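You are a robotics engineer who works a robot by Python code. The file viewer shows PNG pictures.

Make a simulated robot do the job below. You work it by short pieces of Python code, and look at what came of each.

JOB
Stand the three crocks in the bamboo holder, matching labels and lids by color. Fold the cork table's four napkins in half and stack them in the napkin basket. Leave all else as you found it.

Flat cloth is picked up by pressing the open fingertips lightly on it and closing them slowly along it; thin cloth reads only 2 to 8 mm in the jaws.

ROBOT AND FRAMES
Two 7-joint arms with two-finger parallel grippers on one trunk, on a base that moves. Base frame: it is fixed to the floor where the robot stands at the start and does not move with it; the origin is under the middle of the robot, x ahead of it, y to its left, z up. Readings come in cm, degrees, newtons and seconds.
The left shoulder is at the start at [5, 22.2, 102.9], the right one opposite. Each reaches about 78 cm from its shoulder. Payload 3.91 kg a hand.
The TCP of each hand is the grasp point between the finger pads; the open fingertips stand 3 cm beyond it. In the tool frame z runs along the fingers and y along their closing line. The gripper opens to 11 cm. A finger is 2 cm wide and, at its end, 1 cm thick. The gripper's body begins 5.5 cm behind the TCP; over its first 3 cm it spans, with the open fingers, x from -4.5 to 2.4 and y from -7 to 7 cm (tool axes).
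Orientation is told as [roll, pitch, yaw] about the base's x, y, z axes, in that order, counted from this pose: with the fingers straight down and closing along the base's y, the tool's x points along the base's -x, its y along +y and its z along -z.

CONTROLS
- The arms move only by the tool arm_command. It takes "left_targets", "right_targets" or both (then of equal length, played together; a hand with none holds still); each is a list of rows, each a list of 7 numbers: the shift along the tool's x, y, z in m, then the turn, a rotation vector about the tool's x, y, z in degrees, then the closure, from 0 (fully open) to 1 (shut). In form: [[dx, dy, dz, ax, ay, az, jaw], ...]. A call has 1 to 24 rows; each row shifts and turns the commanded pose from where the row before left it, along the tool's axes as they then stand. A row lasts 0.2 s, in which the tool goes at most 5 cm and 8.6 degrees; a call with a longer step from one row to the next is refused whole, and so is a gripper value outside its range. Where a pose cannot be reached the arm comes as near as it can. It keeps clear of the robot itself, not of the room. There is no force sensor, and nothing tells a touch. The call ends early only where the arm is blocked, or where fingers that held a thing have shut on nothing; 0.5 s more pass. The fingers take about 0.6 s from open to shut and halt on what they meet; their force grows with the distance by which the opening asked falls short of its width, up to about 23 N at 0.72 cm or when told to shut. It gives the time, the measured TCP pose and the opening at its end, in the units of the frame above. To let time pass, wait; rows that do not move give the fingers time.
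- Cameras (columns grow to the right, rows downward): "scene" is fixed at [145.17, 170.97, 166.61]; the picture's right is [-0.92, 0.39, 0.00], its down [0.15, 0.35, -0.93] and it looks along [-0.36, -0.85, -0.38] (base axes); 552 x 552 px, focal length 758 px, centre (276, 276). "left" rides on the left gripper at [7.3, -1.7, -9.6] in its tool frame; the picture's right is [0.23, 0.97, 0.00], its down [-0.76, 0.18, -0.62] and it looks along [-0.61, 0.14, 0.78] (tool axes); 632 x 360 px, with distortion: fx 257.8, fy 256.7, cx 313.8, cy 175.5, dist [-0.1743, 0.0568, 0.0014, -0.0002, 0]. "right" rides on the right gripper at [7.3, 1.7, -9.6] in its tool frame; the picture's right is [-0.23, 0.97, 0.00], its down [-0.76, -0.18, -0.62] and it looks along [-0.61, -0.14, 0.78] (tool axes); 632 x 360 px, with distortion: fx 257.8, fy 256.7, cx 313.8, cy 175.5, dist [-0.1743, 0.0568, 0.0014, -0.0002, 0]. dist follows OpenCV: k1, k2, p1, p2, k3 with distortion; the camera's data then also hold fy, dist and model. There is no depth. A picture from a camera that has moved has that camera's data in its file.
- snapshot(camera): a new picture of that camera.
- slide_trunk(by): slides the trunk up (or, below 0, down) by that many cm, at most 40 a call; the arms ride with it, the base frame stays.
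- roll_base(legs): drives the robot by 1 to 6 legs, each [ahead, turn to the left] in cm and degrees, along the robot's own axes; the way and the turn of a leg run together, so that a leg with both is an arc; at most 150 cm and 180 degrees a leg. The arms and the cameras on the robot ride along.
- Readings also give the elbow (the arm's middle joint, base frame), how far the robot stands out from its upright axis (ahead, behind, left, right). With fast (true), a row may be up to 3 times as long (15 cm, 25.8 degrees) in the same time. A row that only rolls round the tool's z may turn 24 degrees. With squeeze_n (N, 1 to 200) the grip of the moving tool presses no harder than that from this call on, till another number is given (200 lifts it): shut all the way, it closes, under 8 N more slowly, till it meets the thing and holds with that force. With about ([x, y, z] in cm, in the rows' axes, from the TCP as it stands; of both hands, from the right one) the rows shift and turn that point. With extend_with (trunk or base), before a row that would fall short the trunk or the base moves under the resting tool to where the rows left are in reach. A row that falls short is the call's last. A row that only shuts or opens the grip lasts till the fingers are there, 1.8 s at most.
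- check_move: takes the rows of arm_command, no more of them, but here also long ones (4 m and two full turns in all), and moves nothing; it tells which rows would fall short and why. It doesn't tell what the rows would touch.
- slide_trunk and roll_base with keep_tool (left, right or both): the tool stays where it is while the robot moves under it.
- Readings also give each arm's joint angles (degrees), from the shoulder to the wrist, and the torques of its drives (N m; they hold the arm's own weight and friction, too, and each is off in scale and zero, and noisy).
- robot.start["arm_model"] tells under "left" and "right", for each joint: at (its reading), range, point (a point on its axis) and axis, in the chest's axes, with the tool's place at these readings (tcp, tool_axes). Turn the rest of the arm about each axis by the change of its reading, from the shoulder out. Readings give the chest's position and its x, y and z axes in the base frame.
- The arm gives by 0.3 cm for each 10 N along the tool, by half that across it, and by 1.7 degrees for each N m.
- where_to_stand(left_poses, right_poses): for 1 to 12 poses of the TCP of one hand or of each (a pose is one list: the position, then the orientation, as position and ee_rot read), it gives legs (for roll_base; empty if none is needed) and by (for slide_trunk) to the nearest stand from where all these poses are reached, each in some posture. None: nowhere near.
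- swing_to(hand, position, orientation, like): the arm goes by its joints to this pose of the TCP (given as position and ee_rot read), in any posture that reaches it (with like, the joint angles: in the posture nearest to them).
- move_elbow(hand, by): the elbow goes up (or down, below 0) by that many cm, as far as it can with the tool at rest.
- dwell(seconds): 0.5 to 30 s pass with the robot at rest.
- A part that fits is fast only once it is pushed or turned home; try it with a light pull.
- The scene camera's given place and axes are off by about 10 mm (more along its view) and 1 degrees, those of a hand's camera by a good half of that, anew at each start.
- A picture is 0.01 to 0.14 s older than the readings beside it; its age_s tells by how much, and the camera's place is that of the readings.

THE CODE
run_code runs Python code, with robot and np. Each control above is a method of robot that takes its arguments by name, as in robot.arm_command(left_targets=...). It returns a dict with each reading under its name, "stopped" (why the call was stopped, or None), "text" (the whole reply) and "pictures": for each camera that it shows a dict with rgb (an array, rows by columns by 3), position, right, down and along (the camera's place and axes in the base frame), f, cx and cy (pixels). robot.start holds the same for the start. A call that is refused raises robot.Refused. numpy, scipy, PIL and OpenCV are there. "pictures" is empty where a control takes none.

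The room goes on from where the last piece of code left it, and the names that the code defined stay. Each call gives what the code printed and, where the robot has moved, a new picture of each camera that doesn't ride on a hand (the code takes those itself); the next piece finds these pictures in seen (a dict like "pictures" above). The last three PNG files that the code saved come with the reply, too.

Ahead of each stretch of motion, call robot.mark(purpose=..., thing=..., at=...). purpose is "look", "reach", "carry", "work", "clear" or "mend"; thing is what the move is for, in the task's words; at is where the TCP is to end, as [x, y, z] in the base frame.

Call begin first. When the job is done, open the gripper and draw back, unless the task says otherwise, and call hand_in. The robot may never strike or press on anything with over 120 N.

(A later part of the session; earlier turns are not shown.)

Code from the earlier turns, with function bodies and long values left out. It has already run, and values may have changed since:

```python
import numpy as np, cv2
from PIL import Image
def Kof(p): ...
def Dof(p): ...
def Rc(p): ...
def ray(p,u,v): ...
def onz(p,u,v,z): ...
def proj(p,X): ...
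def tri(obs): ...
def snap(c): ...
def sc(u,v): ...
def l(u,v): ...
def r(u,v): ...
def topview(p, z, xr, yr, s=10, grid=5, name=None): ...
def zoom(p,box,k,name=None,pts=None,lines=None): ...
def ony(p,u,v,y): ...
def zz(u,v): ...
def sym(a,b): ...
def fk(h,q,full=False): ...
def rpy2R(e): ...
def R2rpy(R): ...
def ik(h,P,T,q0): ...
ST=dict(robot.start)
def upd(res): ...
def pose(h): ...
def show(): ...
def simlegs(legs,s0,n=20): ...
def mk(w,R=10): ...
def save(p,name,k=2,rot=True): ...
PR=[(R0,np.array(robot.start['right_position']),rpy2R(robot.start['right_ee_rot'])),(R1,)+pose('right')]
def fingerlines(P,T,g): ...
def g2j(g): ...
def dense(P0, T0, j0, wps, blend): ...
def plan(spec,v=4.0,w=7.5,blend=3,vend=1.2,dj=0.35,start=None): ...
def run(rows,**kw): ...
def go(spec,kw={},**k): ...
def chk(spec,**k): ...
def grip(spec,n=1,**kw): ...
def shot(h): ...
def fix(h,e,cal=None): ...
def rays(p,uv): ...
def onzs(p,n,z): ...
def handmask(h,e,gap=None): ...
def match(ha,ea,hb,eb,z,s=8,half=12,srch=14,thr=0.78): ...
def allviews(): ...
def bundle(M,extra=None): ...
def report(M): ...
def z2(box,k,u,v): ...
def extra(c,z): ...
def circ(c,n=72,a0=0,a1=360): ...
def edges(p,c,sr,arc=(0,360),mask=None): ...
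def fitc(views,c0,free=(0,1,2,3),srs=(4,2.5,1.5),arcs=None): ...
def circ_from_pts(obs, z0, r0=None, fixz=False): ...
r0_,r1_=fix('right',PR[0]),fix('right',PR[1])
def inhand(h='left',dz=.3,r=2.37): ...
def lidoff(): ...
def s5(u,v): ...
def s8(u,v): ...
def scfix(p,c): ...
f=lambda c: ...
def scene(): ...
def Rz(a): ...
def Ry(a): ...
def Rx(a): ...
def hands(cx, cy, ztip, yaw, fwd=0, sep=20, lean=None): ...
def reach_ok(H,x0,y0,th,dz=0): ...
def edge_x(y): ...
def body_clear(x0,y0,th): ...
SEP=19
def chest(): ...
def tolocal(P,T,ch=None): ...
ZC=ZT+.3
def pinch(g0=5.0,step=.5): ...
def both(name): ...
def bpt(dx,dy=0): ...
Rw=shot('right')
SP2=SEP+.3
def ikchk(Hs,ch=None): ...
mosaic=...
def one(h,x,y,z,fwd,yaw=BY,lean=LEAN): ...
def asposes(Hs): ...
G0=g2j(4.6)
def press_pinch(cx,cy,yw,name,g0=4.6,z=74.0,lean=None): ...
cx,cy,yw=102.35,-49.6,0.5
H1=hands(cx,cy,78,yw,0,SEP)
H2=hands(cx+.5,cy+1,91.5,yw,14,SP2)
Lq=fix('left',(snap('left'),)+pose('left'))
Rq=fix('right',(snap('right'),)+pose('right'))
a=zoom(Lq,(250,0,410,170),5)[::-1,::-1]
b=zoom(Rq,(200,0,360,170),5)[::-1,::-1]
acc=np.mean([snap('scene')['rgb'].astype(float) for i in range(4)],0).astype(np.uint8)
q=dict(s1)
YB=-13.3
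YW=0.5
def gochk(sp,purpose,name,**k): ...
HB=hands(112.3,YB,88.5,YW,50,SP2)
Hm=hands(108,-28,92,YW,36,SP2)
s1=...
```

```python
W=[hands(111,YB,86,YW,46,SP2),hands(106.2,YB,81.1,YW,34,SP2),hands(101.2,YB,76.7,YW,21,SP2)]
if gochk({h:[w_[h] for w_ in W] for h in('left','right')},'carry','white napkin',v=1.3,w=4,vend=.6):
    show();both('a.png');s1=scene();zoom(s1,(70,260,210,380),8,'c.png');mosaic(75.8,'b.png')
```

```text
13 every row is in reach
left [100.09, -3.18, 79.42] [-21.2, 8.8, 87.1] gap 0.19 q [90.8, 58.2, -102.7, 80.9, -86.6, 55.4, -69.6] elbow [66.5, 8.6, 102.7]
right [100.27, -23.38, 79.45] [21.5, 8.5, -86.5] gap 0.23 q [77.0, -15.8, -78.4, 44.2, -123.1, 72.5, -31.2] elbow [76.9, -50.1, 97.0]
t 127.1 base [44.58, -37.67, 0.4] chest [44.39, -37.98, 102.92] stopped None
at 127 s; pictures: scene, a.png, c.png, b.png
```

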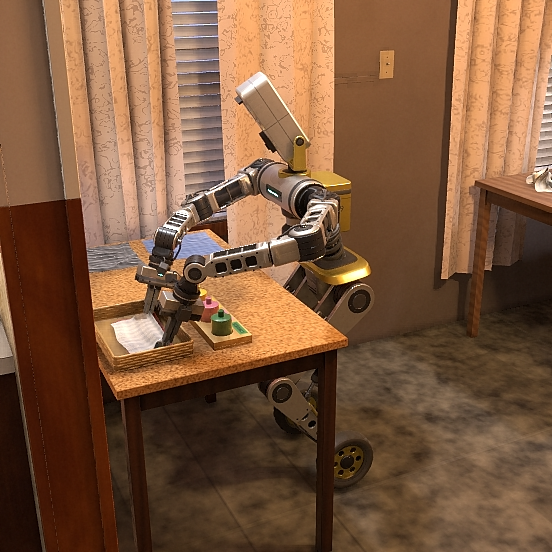

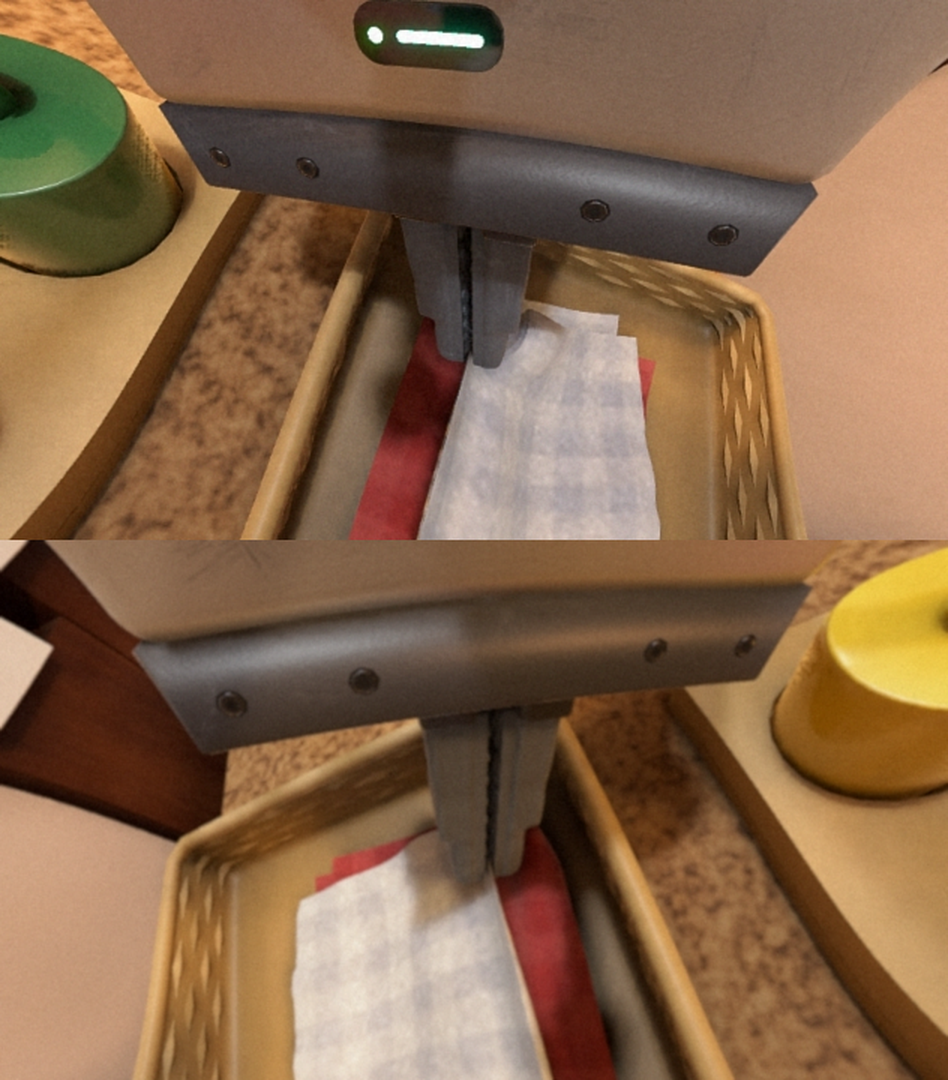

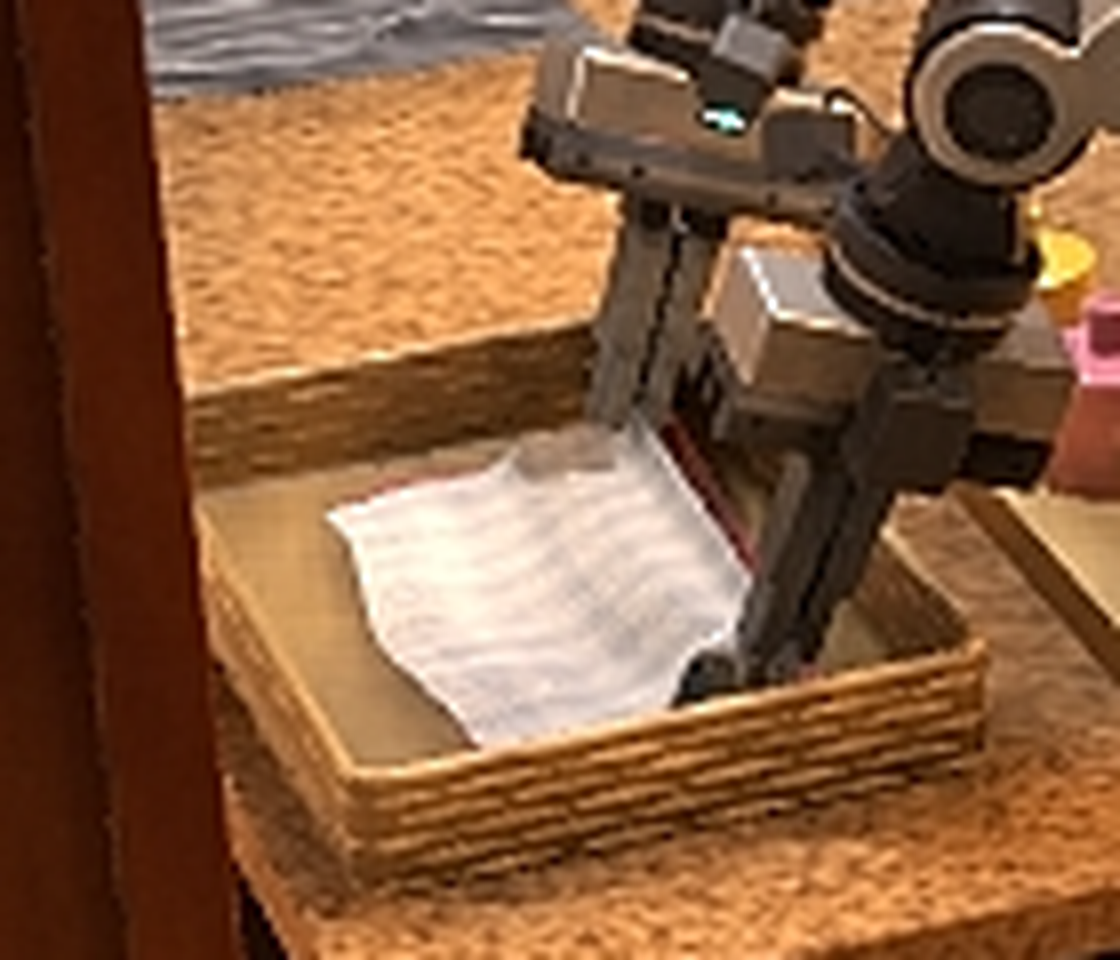

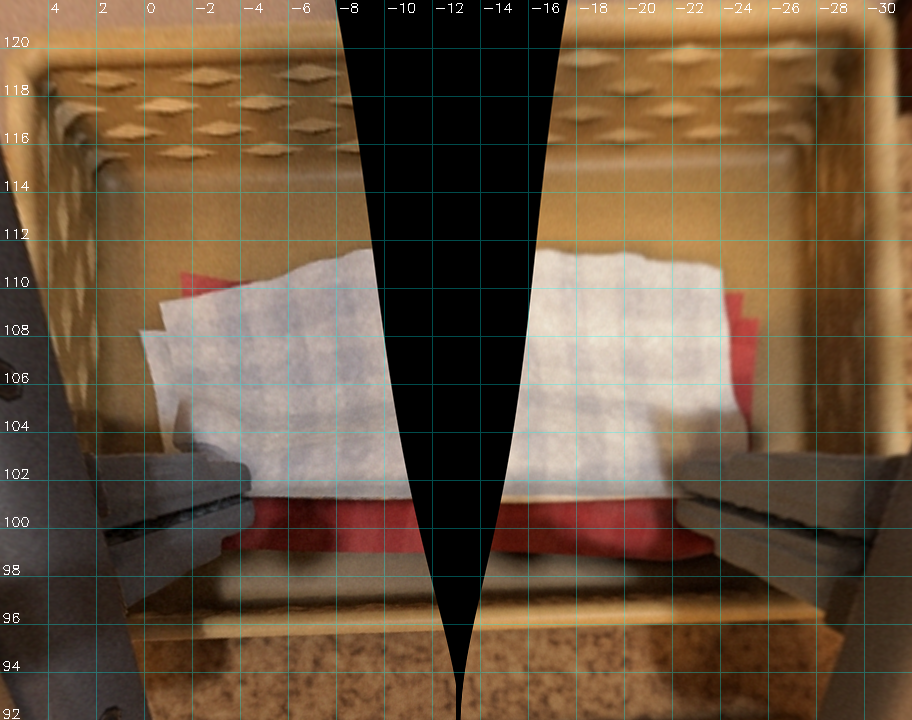

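```python
def release(x,z,name,yb=None,fwd=21,end=None):
    yb=YB if yb is None else yb
    U0=hands(x-.5,yb,z,YW,fwd,SP2);U1=hands(x-1.1,yb,z+2.5,YW,fwd-3,SP2);U2=end or hands(100.3,yb-2,88,YW,8,SEP+1)
    robot.mark(purpose='clear',thing=name,at=[float(v) for v in U2['left'][0]])
    go({h:[U0[h]+(g2j(2.0),)] for h in U0},dj=.1)
    go({h:[U1[h]+(g2j(2.2),),U2[h]+(G0,)] for h in U1},v=2.5,vend=1);show()
release(101.2,76.7,'white napkin')
shot('left');shot('right');both('a.png');s1=scene();zoom(s1,(70,260,210,380),8,'c.png');mosaic(75.8,'b.png')
```

```text
left [99.77, -4.99, 91.0] [-8.1, 8.8, 89.1] gap 4.64 q [104.1, 49.6, -100.5, 70.2, -75.9, 82.8, -70.8] elbow [69.4, 5.8, 107.6]
right [99.97, -25.7, 90.97] [7.7, 8.9, -88.2] gap 4.6 q [91.7, -20.2, -67.5, 27.9, -108.1, 89.7, -44.3] elbow [76.69, -48.0, 104.5]
t 130.1 base [44.58, -37.67, 0.4] chest [44.4, -37.99, 102.92] stopped None
at 130 s; pictures: scene, a.png, c.png, b.png
```

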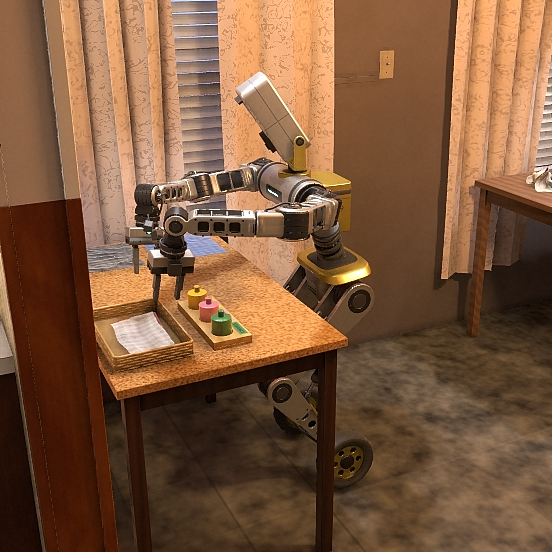

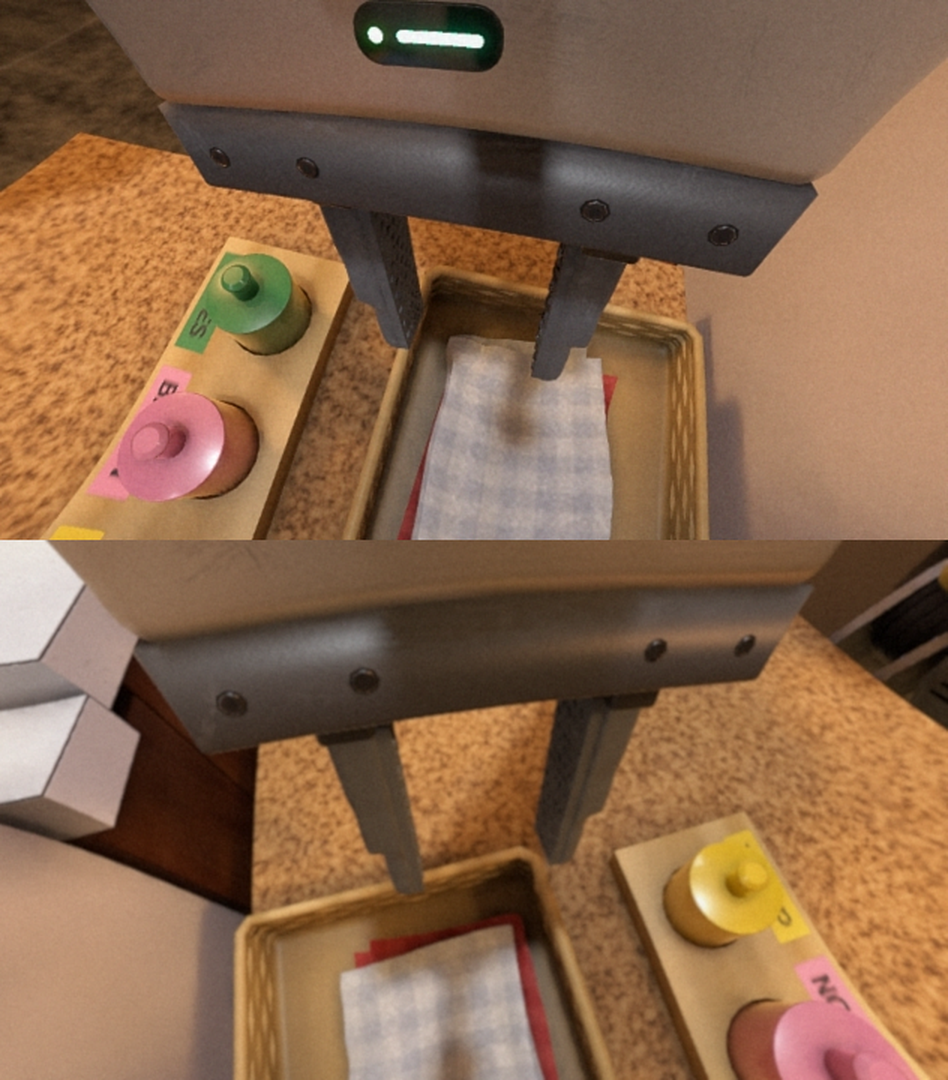

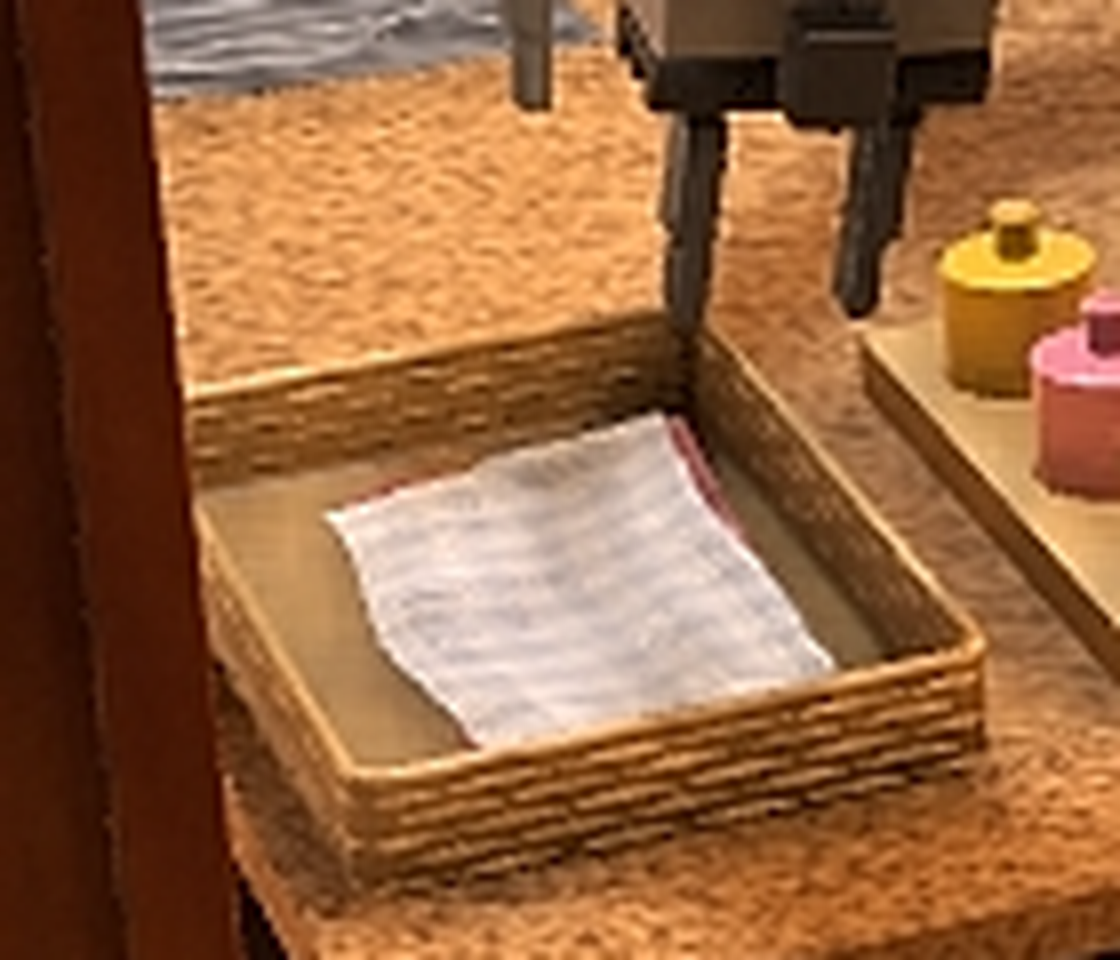

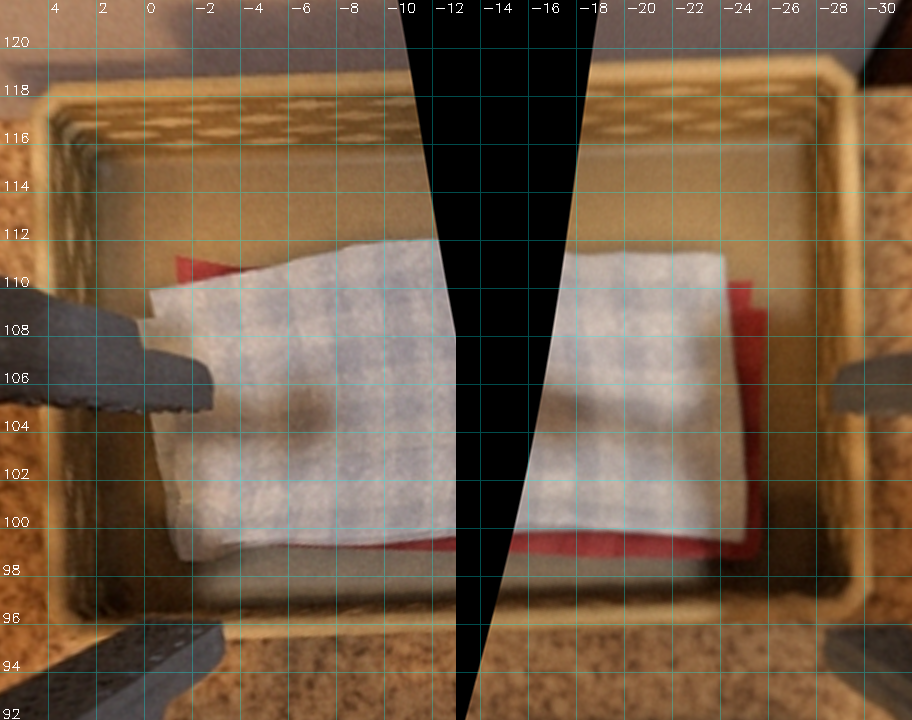

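```python
HR=one('right',103.8,-69.8,77.0,0,yaw=1,lean=5)
if gochk({'right':[one('right',101.5,-52,86,3,yaw=1,lean=7)+(g2j(9),),HR+(0.0,)]},'reach','grey napkin',blend=10):
    show();shot('right');save(PR[-1][0],'a.png')
    i_w=[i for i,e in enumerate(PR) if e[0] is Rw][0]
    ims=[topview(p,ZC,(86,122),(-98,-62),s=13,grid=2) for p in (fix('right',PR[i_w]),fix('right',PR[-1]),r1_)];Image.fromarray(np.hstack(ims)).save('b.png')
```

```text
14 every row is in reach
left [99.77, -4.96, 90.98] [-8.1, 8.8, 89.1] gap 4.64 q [103.8, 49.7, -100.3, 70.3, -76.1, 82.8, -70.7] elbow [69.4, 5.8, 107.6]
right [103.74, -70.18, 80.05] [0.0, 5.0, -89.0] gap 10.91 q [76.8, 32.9, -66.1, 44.9, -104.6, 92.8, -81.3] elbow [75.1, -74.7, 97.9]
t 133.4 base [44.58, -37.67, 0.4] chest [44.39, -37.98, 103.01] stopped None
at 133 s; pictures: scene, a.png, b.png
```

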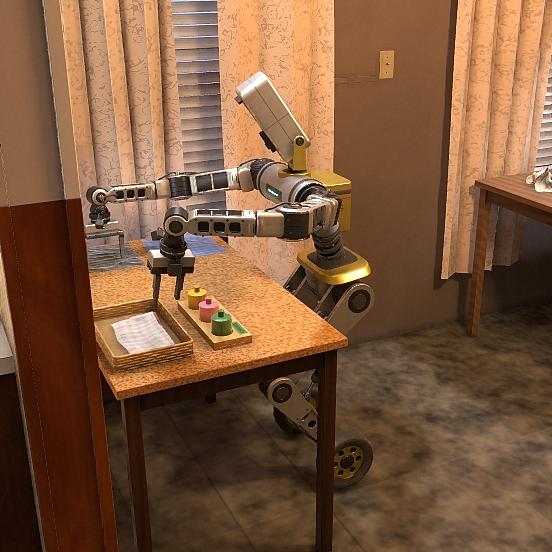

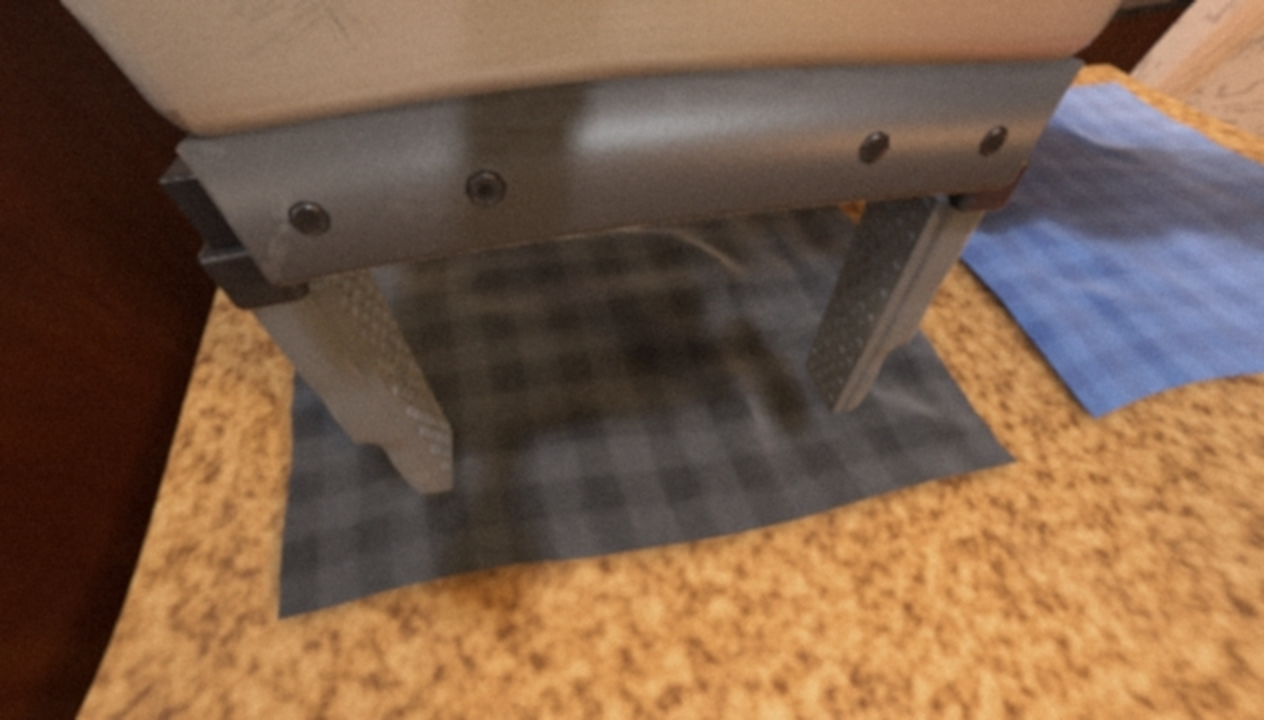

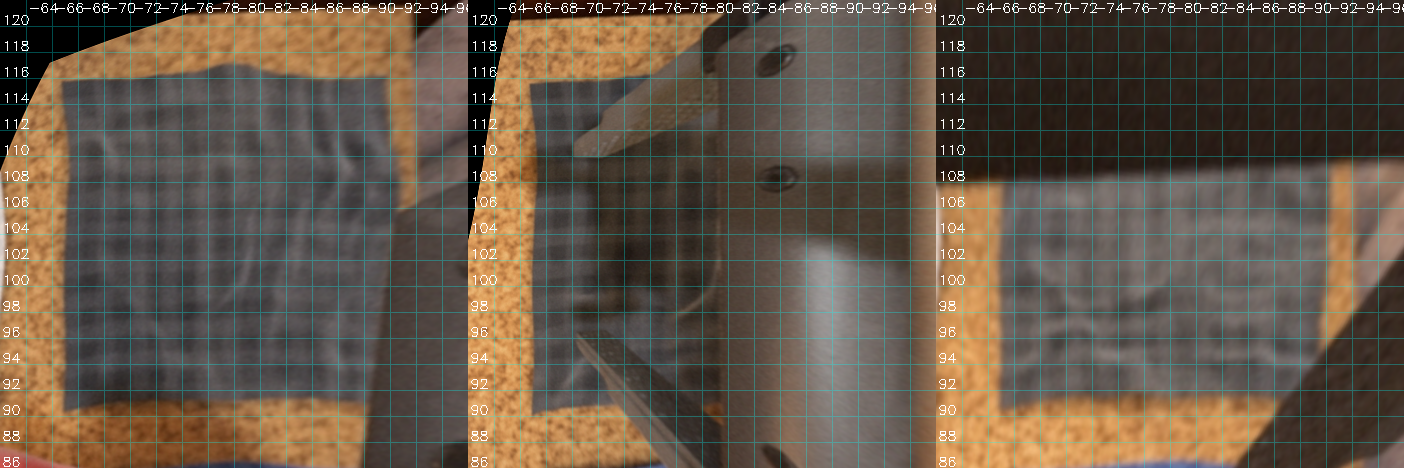

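```python
A=one('right',103.4,-69.3,73.92,0,yaw=1,lean=5);tq=np.array(ST['right_joint torques'])
robot.mark(purpose='reach',thing='grey napkin',at=[float(x) for x in A[0]])
go({'right':[one('right',103.4,-69.3,75,0,yaw=1,lean=5),A]},v=1.4,vend=.5,blend=.5);err=pose('right')[0]-A[0];print(err,np.array(ST['right_joint torques'])-tq)
if err[2]>.12:
    Bp=one('right',99.2,-40.2,73.92,0,yaw=1,lean=5)
    ok=gochk({'right':[Bp]},'carry','grey napkin',v=1.7,vend=.6,start={'right':A});print(pose('right')[0]-Bp[0],np.array(ST['right_joint torques'])-tq)
    show();save(snap('right'),'a.png');s1=scene();zoom(s1,(70,230,230,340),8,'c.png');topview(s1,ZC,(70,125),(-100,-25),s=14,name='b.png')
```

```text
[-0.    0.1   0.33] [-3.77 -0.16 -1.26 -0.89 -0.02 -0.2   0.04]
19 every row is in reach
[ 0.25 -0.18  0.32] [-4.56 -4.88 -0.54  0.26  0.93 -0.82  0.01]
left [99.73, -5.0, 91.03] [-8.2, 8.7, 89.1] gap 4.64 q [103.8, 49.7, -100.3, 70.3, -76.1, 82.8, -70.7] elbow [69.4, 5.8, 107.6]
right [99.45, -40.64, 77.23] [0.2, 4.5, -89.2] gap 10.91 q [72.7, 6.5, -70.5, 56.1, -111.0, 91.0, -44.7] elbow [78.2, -61.5, 94.8]
t 138.8 base [44.58, -37.67, 0.4] chest [44.34, -38.01, 103.01] stopped None
at 139 s; pictures: scene, a.png, c.png, b.png
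```

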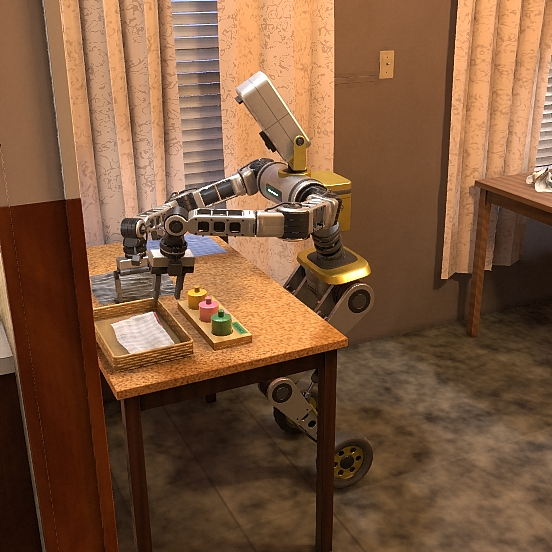

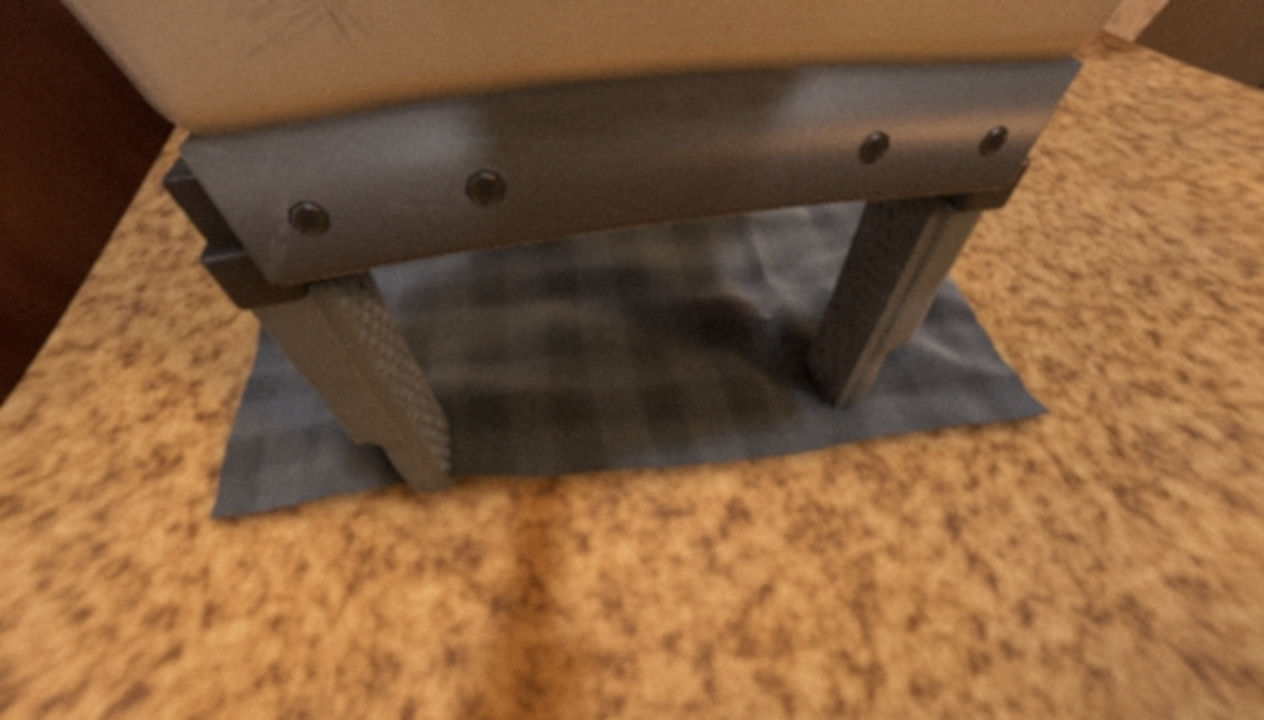

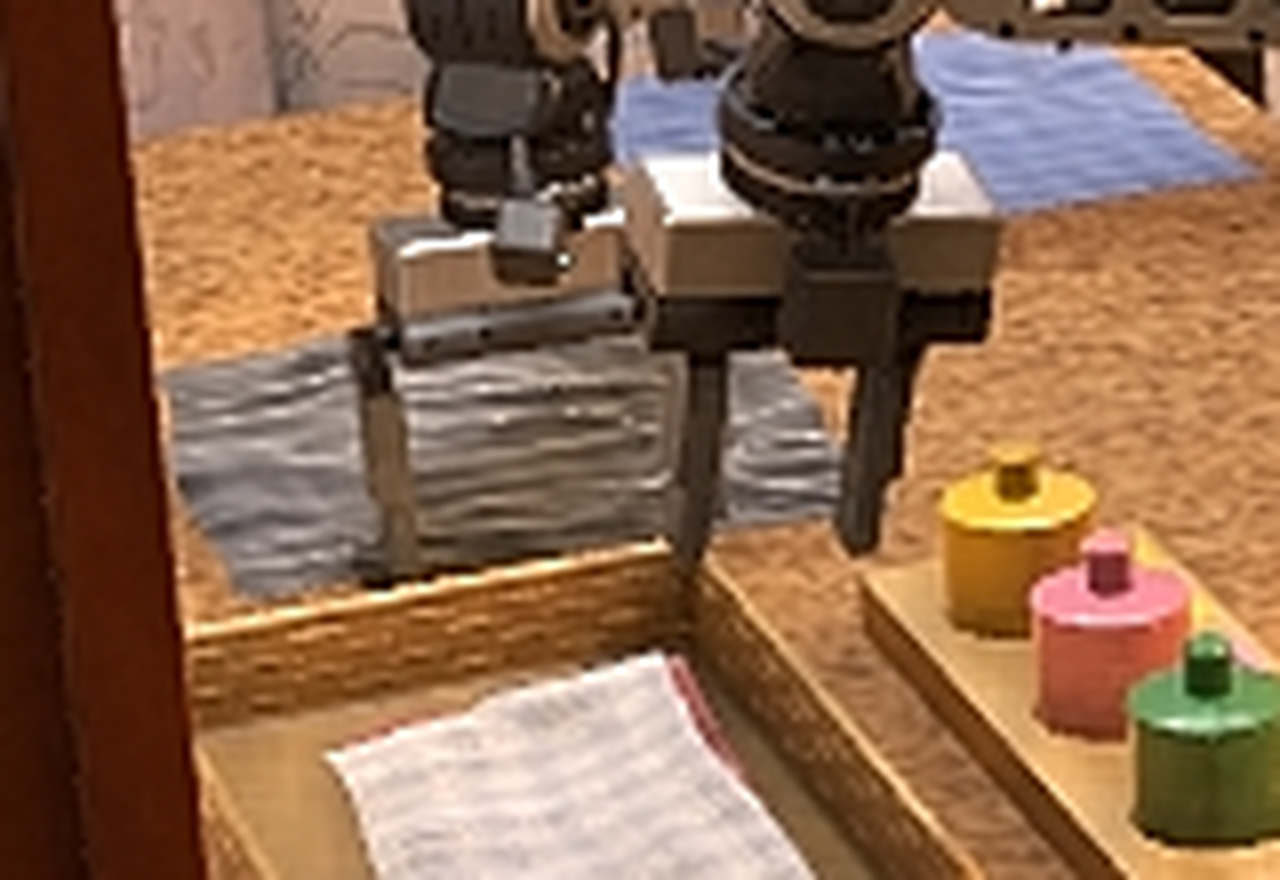

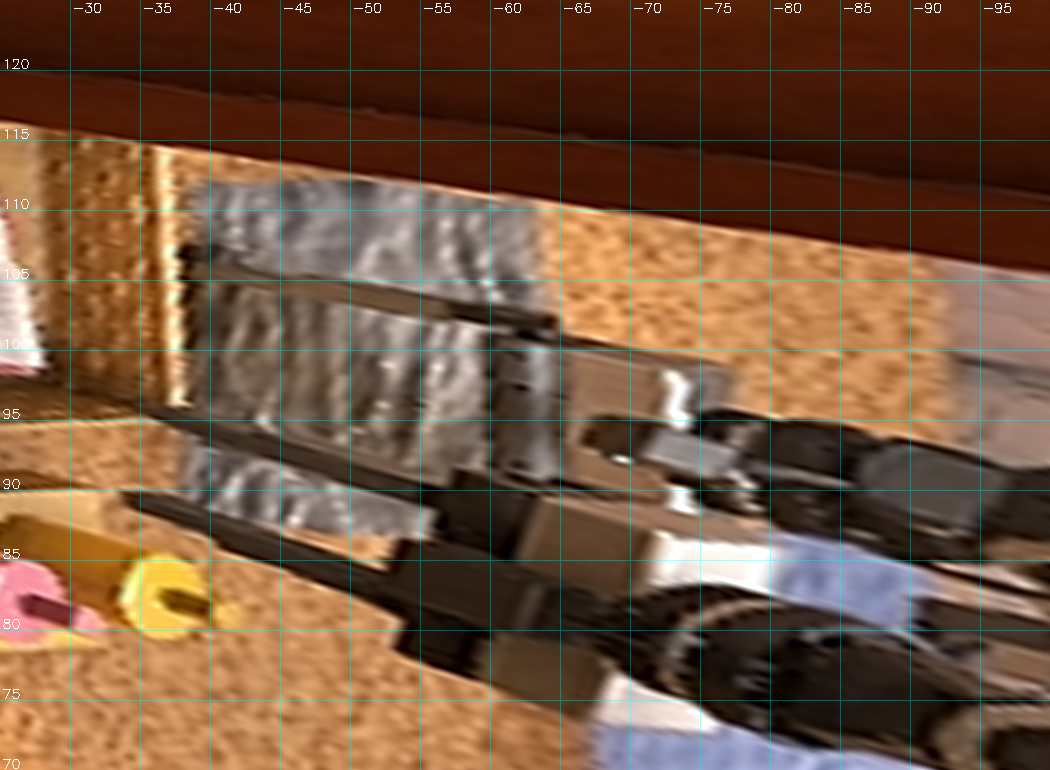

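```python
rq=fix('right',(snap('right'),)+pose('right'))
c1=onz(rq,631.75-213/2,359.75-517/2,ZC);c2=onz(rq,631.75-1047/2,359.75-410/2,ZC);print(c1,c2)
d=(c1-c2)[:2];yw=float(np.degrees(np.arctan2(d[1],d[0])));m=(c1+c2)[:2]/2+Rz(yw)[:2,:2]@[0,-12.6];print(yw,m)
cx,cy=m[0]+.2,m[1]
H=hands(cx,cy,76.5,yw,0,SEP);P,T=pose('right')
sp={'left':[one('left',99.8,-14,87.5,6,yaw=0),one('left',cx,-34,85,1,yaw=yw),H['left']+(G0,)],'right':[(P+[0,0,2.5],T,0.0),one('right',cx,cy-8,78.5,0,yaw=yw)+(G0,),H['right']+(G0,)]}
if gochk(sp,'reach','grey napkin',blend=[3,4],start={'left':pose('left'),'right':Bp}):
    show();shot('left');shot('right');both('a.png');mosaic(ZC,'b.png',(83,117),(-68,-35))
```

```text
[111.93 -39.73  74.07] [ 86.38 -38.07  74.07]
-3.711053520581093 [ 98.34 -51.47]
12 every row is in reach
left [99.11, -41.5, 79.47] [0.2, 8.7, 86.1] gap 4.64 q [89.1, -2.1, -100.6, 46.9, -76.9, 75.8, -46.8] elbow [78.9, -18.6, 102.2]
right [97.99, -61.31, 79.42] [0.0, 8.9, -93.8] gap 4.6 q [67.6, 39.0, -61.8, 75.7, -103.0, 93.2, -54.3] elbow [72.4, -77.4, 94.7]
t 141.6 base [44.58, -37.67, 0.4] chest [44.39, -37.98, 103.05] stopped None
at 142 s; pictures: scene, a.png, b.png
```

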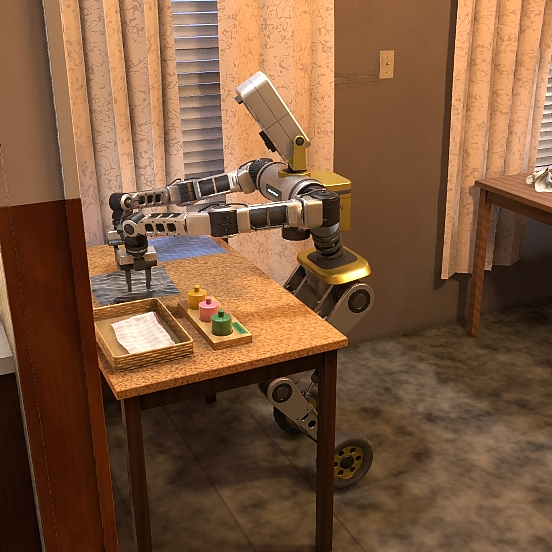

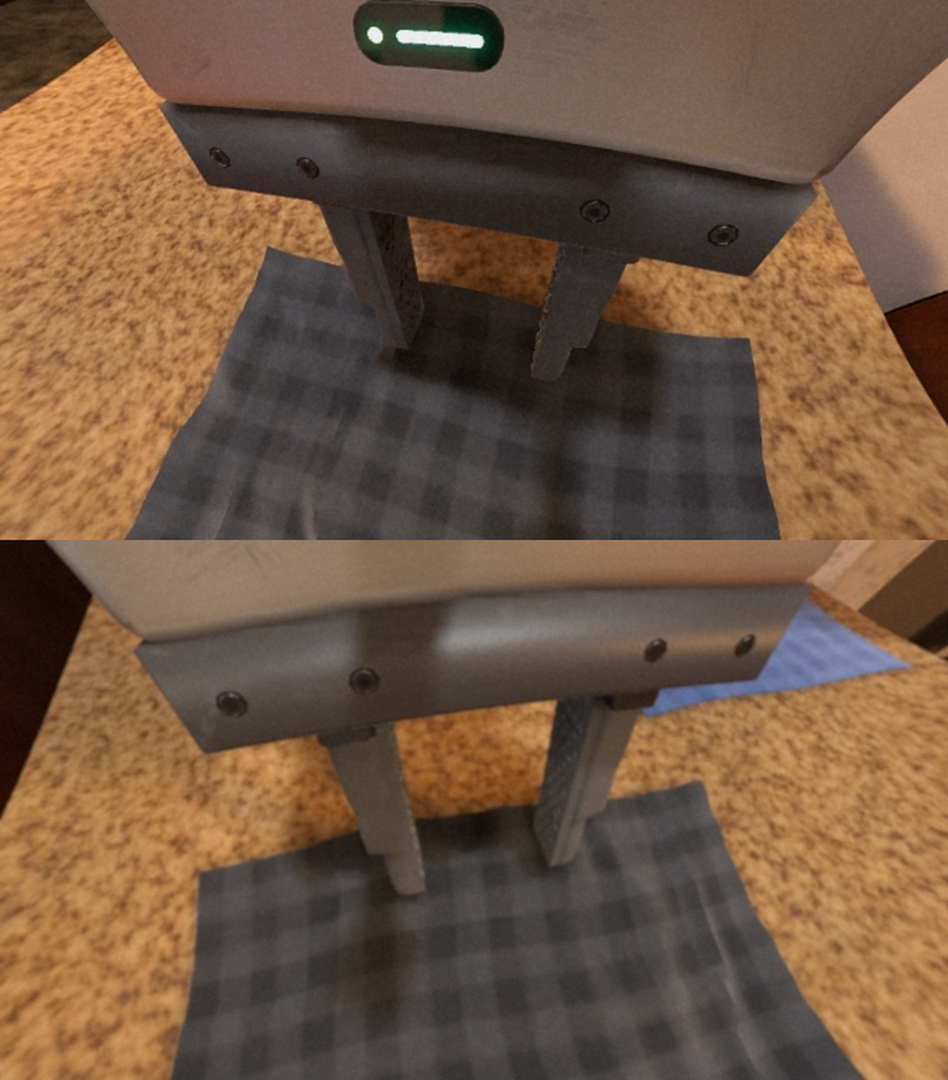

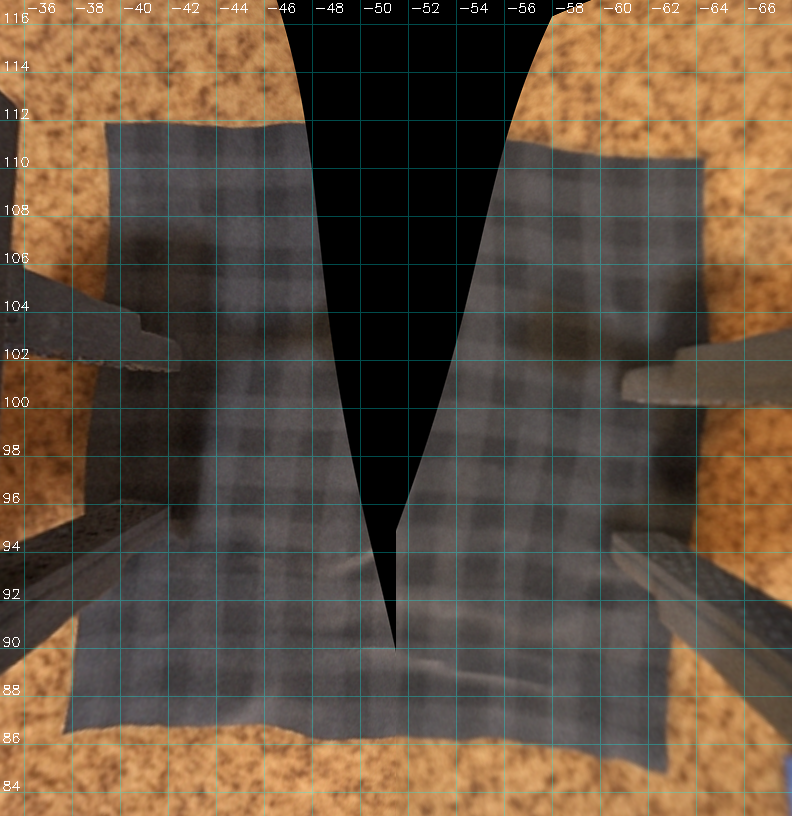

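```python
def press_pinch(cx,cy,yw,name,g0=4.6,z=73.92,lean=None):
    H1=hands(cx,cy,75.0,yw,0,SEP,lean);H0=hands(cx,cy,z,yw,0,SEP,lean)
    tq={h:np.array(ST[h+'_joint torques']) for h in H0}
    robot.mark(purpose='reach',thing=name,at=[float(x) for x in H0['left'][0]])
    go({h:[H1[h],H0[h]] for h in H0},v=1.4,vend=.5,blend=.5)
    for h in H0: print(h,'err',pose(h)[0]-H0[h][0],'dtq',np.array(ST[h+'_joint torques'])-tq[h])
    if min(pose(h)[0][2]-H0[h][0][2] for h in H0)<0.1: print('no contact');return False
    robot.mark(purpose='work',thing=name,at=[float(x) for x in H0['left'][0]])
    for k in range(3):
        g=min(g0,max(ST['left_finger_gap'],ST['right_finger_gap']))
        js=[g2j(x) for x in np.arange(g-.6,0.7,-.6)]+[1.0]
        rows=[[0,0,0 if (k==0 or i) else .003,0,0,0,j] for i,j in enumerate(js)]
        res=run({h:rows for h in H0},squeeze_n=200);print(ST['t'],ST['left_finger_gap'],ST['right_finger_gap'])
        if not res['stopped'] or max(ST['left_finger_gap'],ST['right_finger_gap'])<.9: break
    return True
cx,cy,yw=98.65,-51.5,-3.9;L6_={'left':6,'right':6}
press_pinch(cx,cy,yw,'grey napkin',lean=L6_);show();both('a.png');mosaic(ZC,'b.png',(83,117),(-68,-35))
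```

```text
left err [0.   0.01 0.32] dtq [-3.33 -0.63 -1.32 -0.07 -0.05  0.12 -0.15]
right err [-0.03  0.05  0.35] dtq [-3.39 -0.62 -1.91 -0.91 -0.35 -0.28 -0.09]
150.2 0.27 0.23
left [99.34, -41.74, 77.22] [-0.3, 6.3, 86.3] gap 0.27 q [86.9, -5.2, -102.4, 42.6, -78.6, 75.1, -47.5] elbow [78.7, -20.2, 101.0]
right [97.99, -61.22, 77.25] [0.4, 6.3, -94.0] gap 0.23 q [66.3, 38.1, -63.7, 75.2, -105.8, 91.4, -53.6] elbow [72.4, -77.0, 94.0]
t 150.2 base [44.58, -37.67, 0.4] chest [44.32, -37.96, 103.05] stopped None
at 150 s; pictures: scene, a.png, b.png
```

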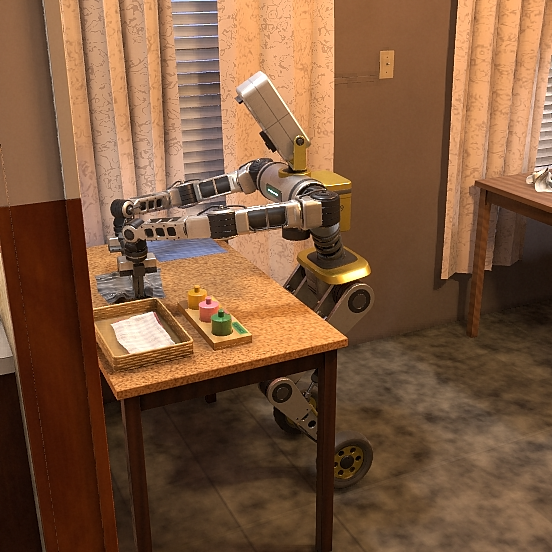

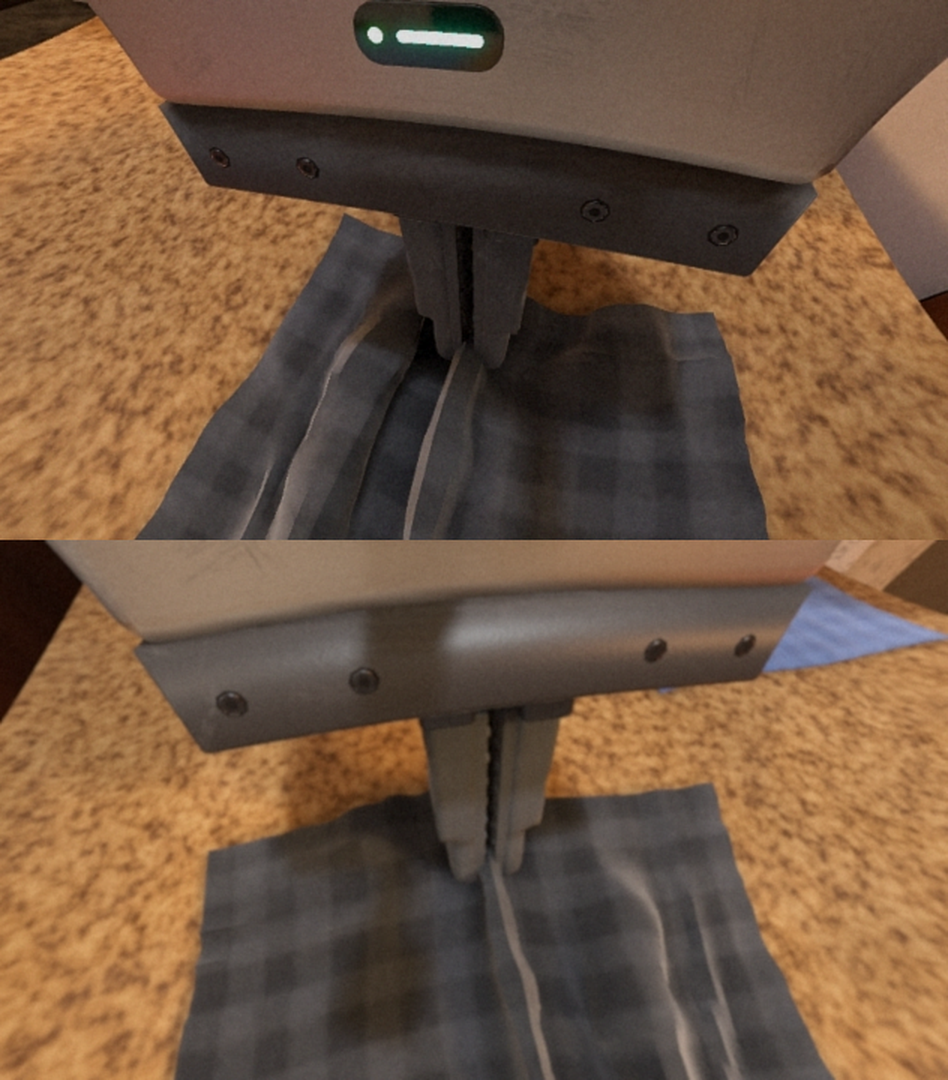

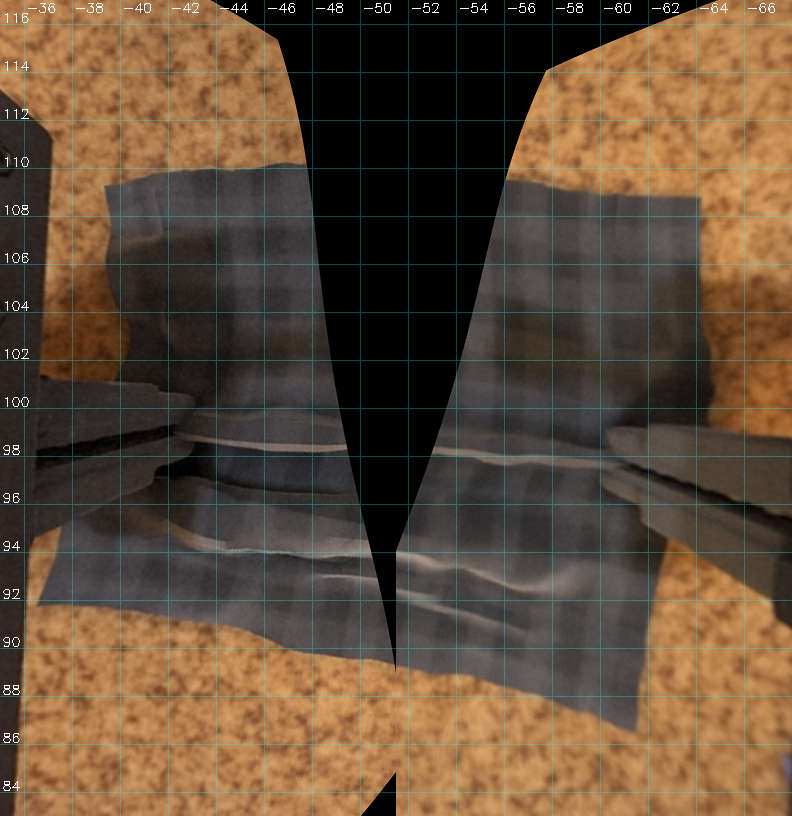

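```python
H1=hands(cx,cy,78,yw,0,SEP,L6_);H2=hands(cx+2,cy+2,91.5,-2,14,SP2,{'left':6,'right':7})
robot.mark(purpose='work',thing='grey napkin',at=[float(x) for x in H2['left'][0]])
go({h:[H1[h],H2[h]] for h in H1},v=2.0,vend=.8);show()
both('a.png');s1=scene();zoom(s1,(95,215,165,300),13,'c.png');
```

```text
left [100.3, -39.52, 94.17] [-13.9, 6.2, 86.5] gap 0.23 q [106.6, 5.6, -99.1, 62.3, -79.3, 77.9, -36.7] elbow [77.9, -14.7, 111.2]
right [99.63, -59.42, 94.18] [13.9, 6.7, -90.3] gap 0.23 q [81.1, 38.0, -57.3, 82.9, -105.5, 100.9, -49.7] elbow [74.0, -77.0, 100.3]
t 152.8 base [44.58, -37.67, 0.4] chest [44.39, -37.98, 103.05] stopped None
at 153 s; pictures: scene, a.png, c.png
```

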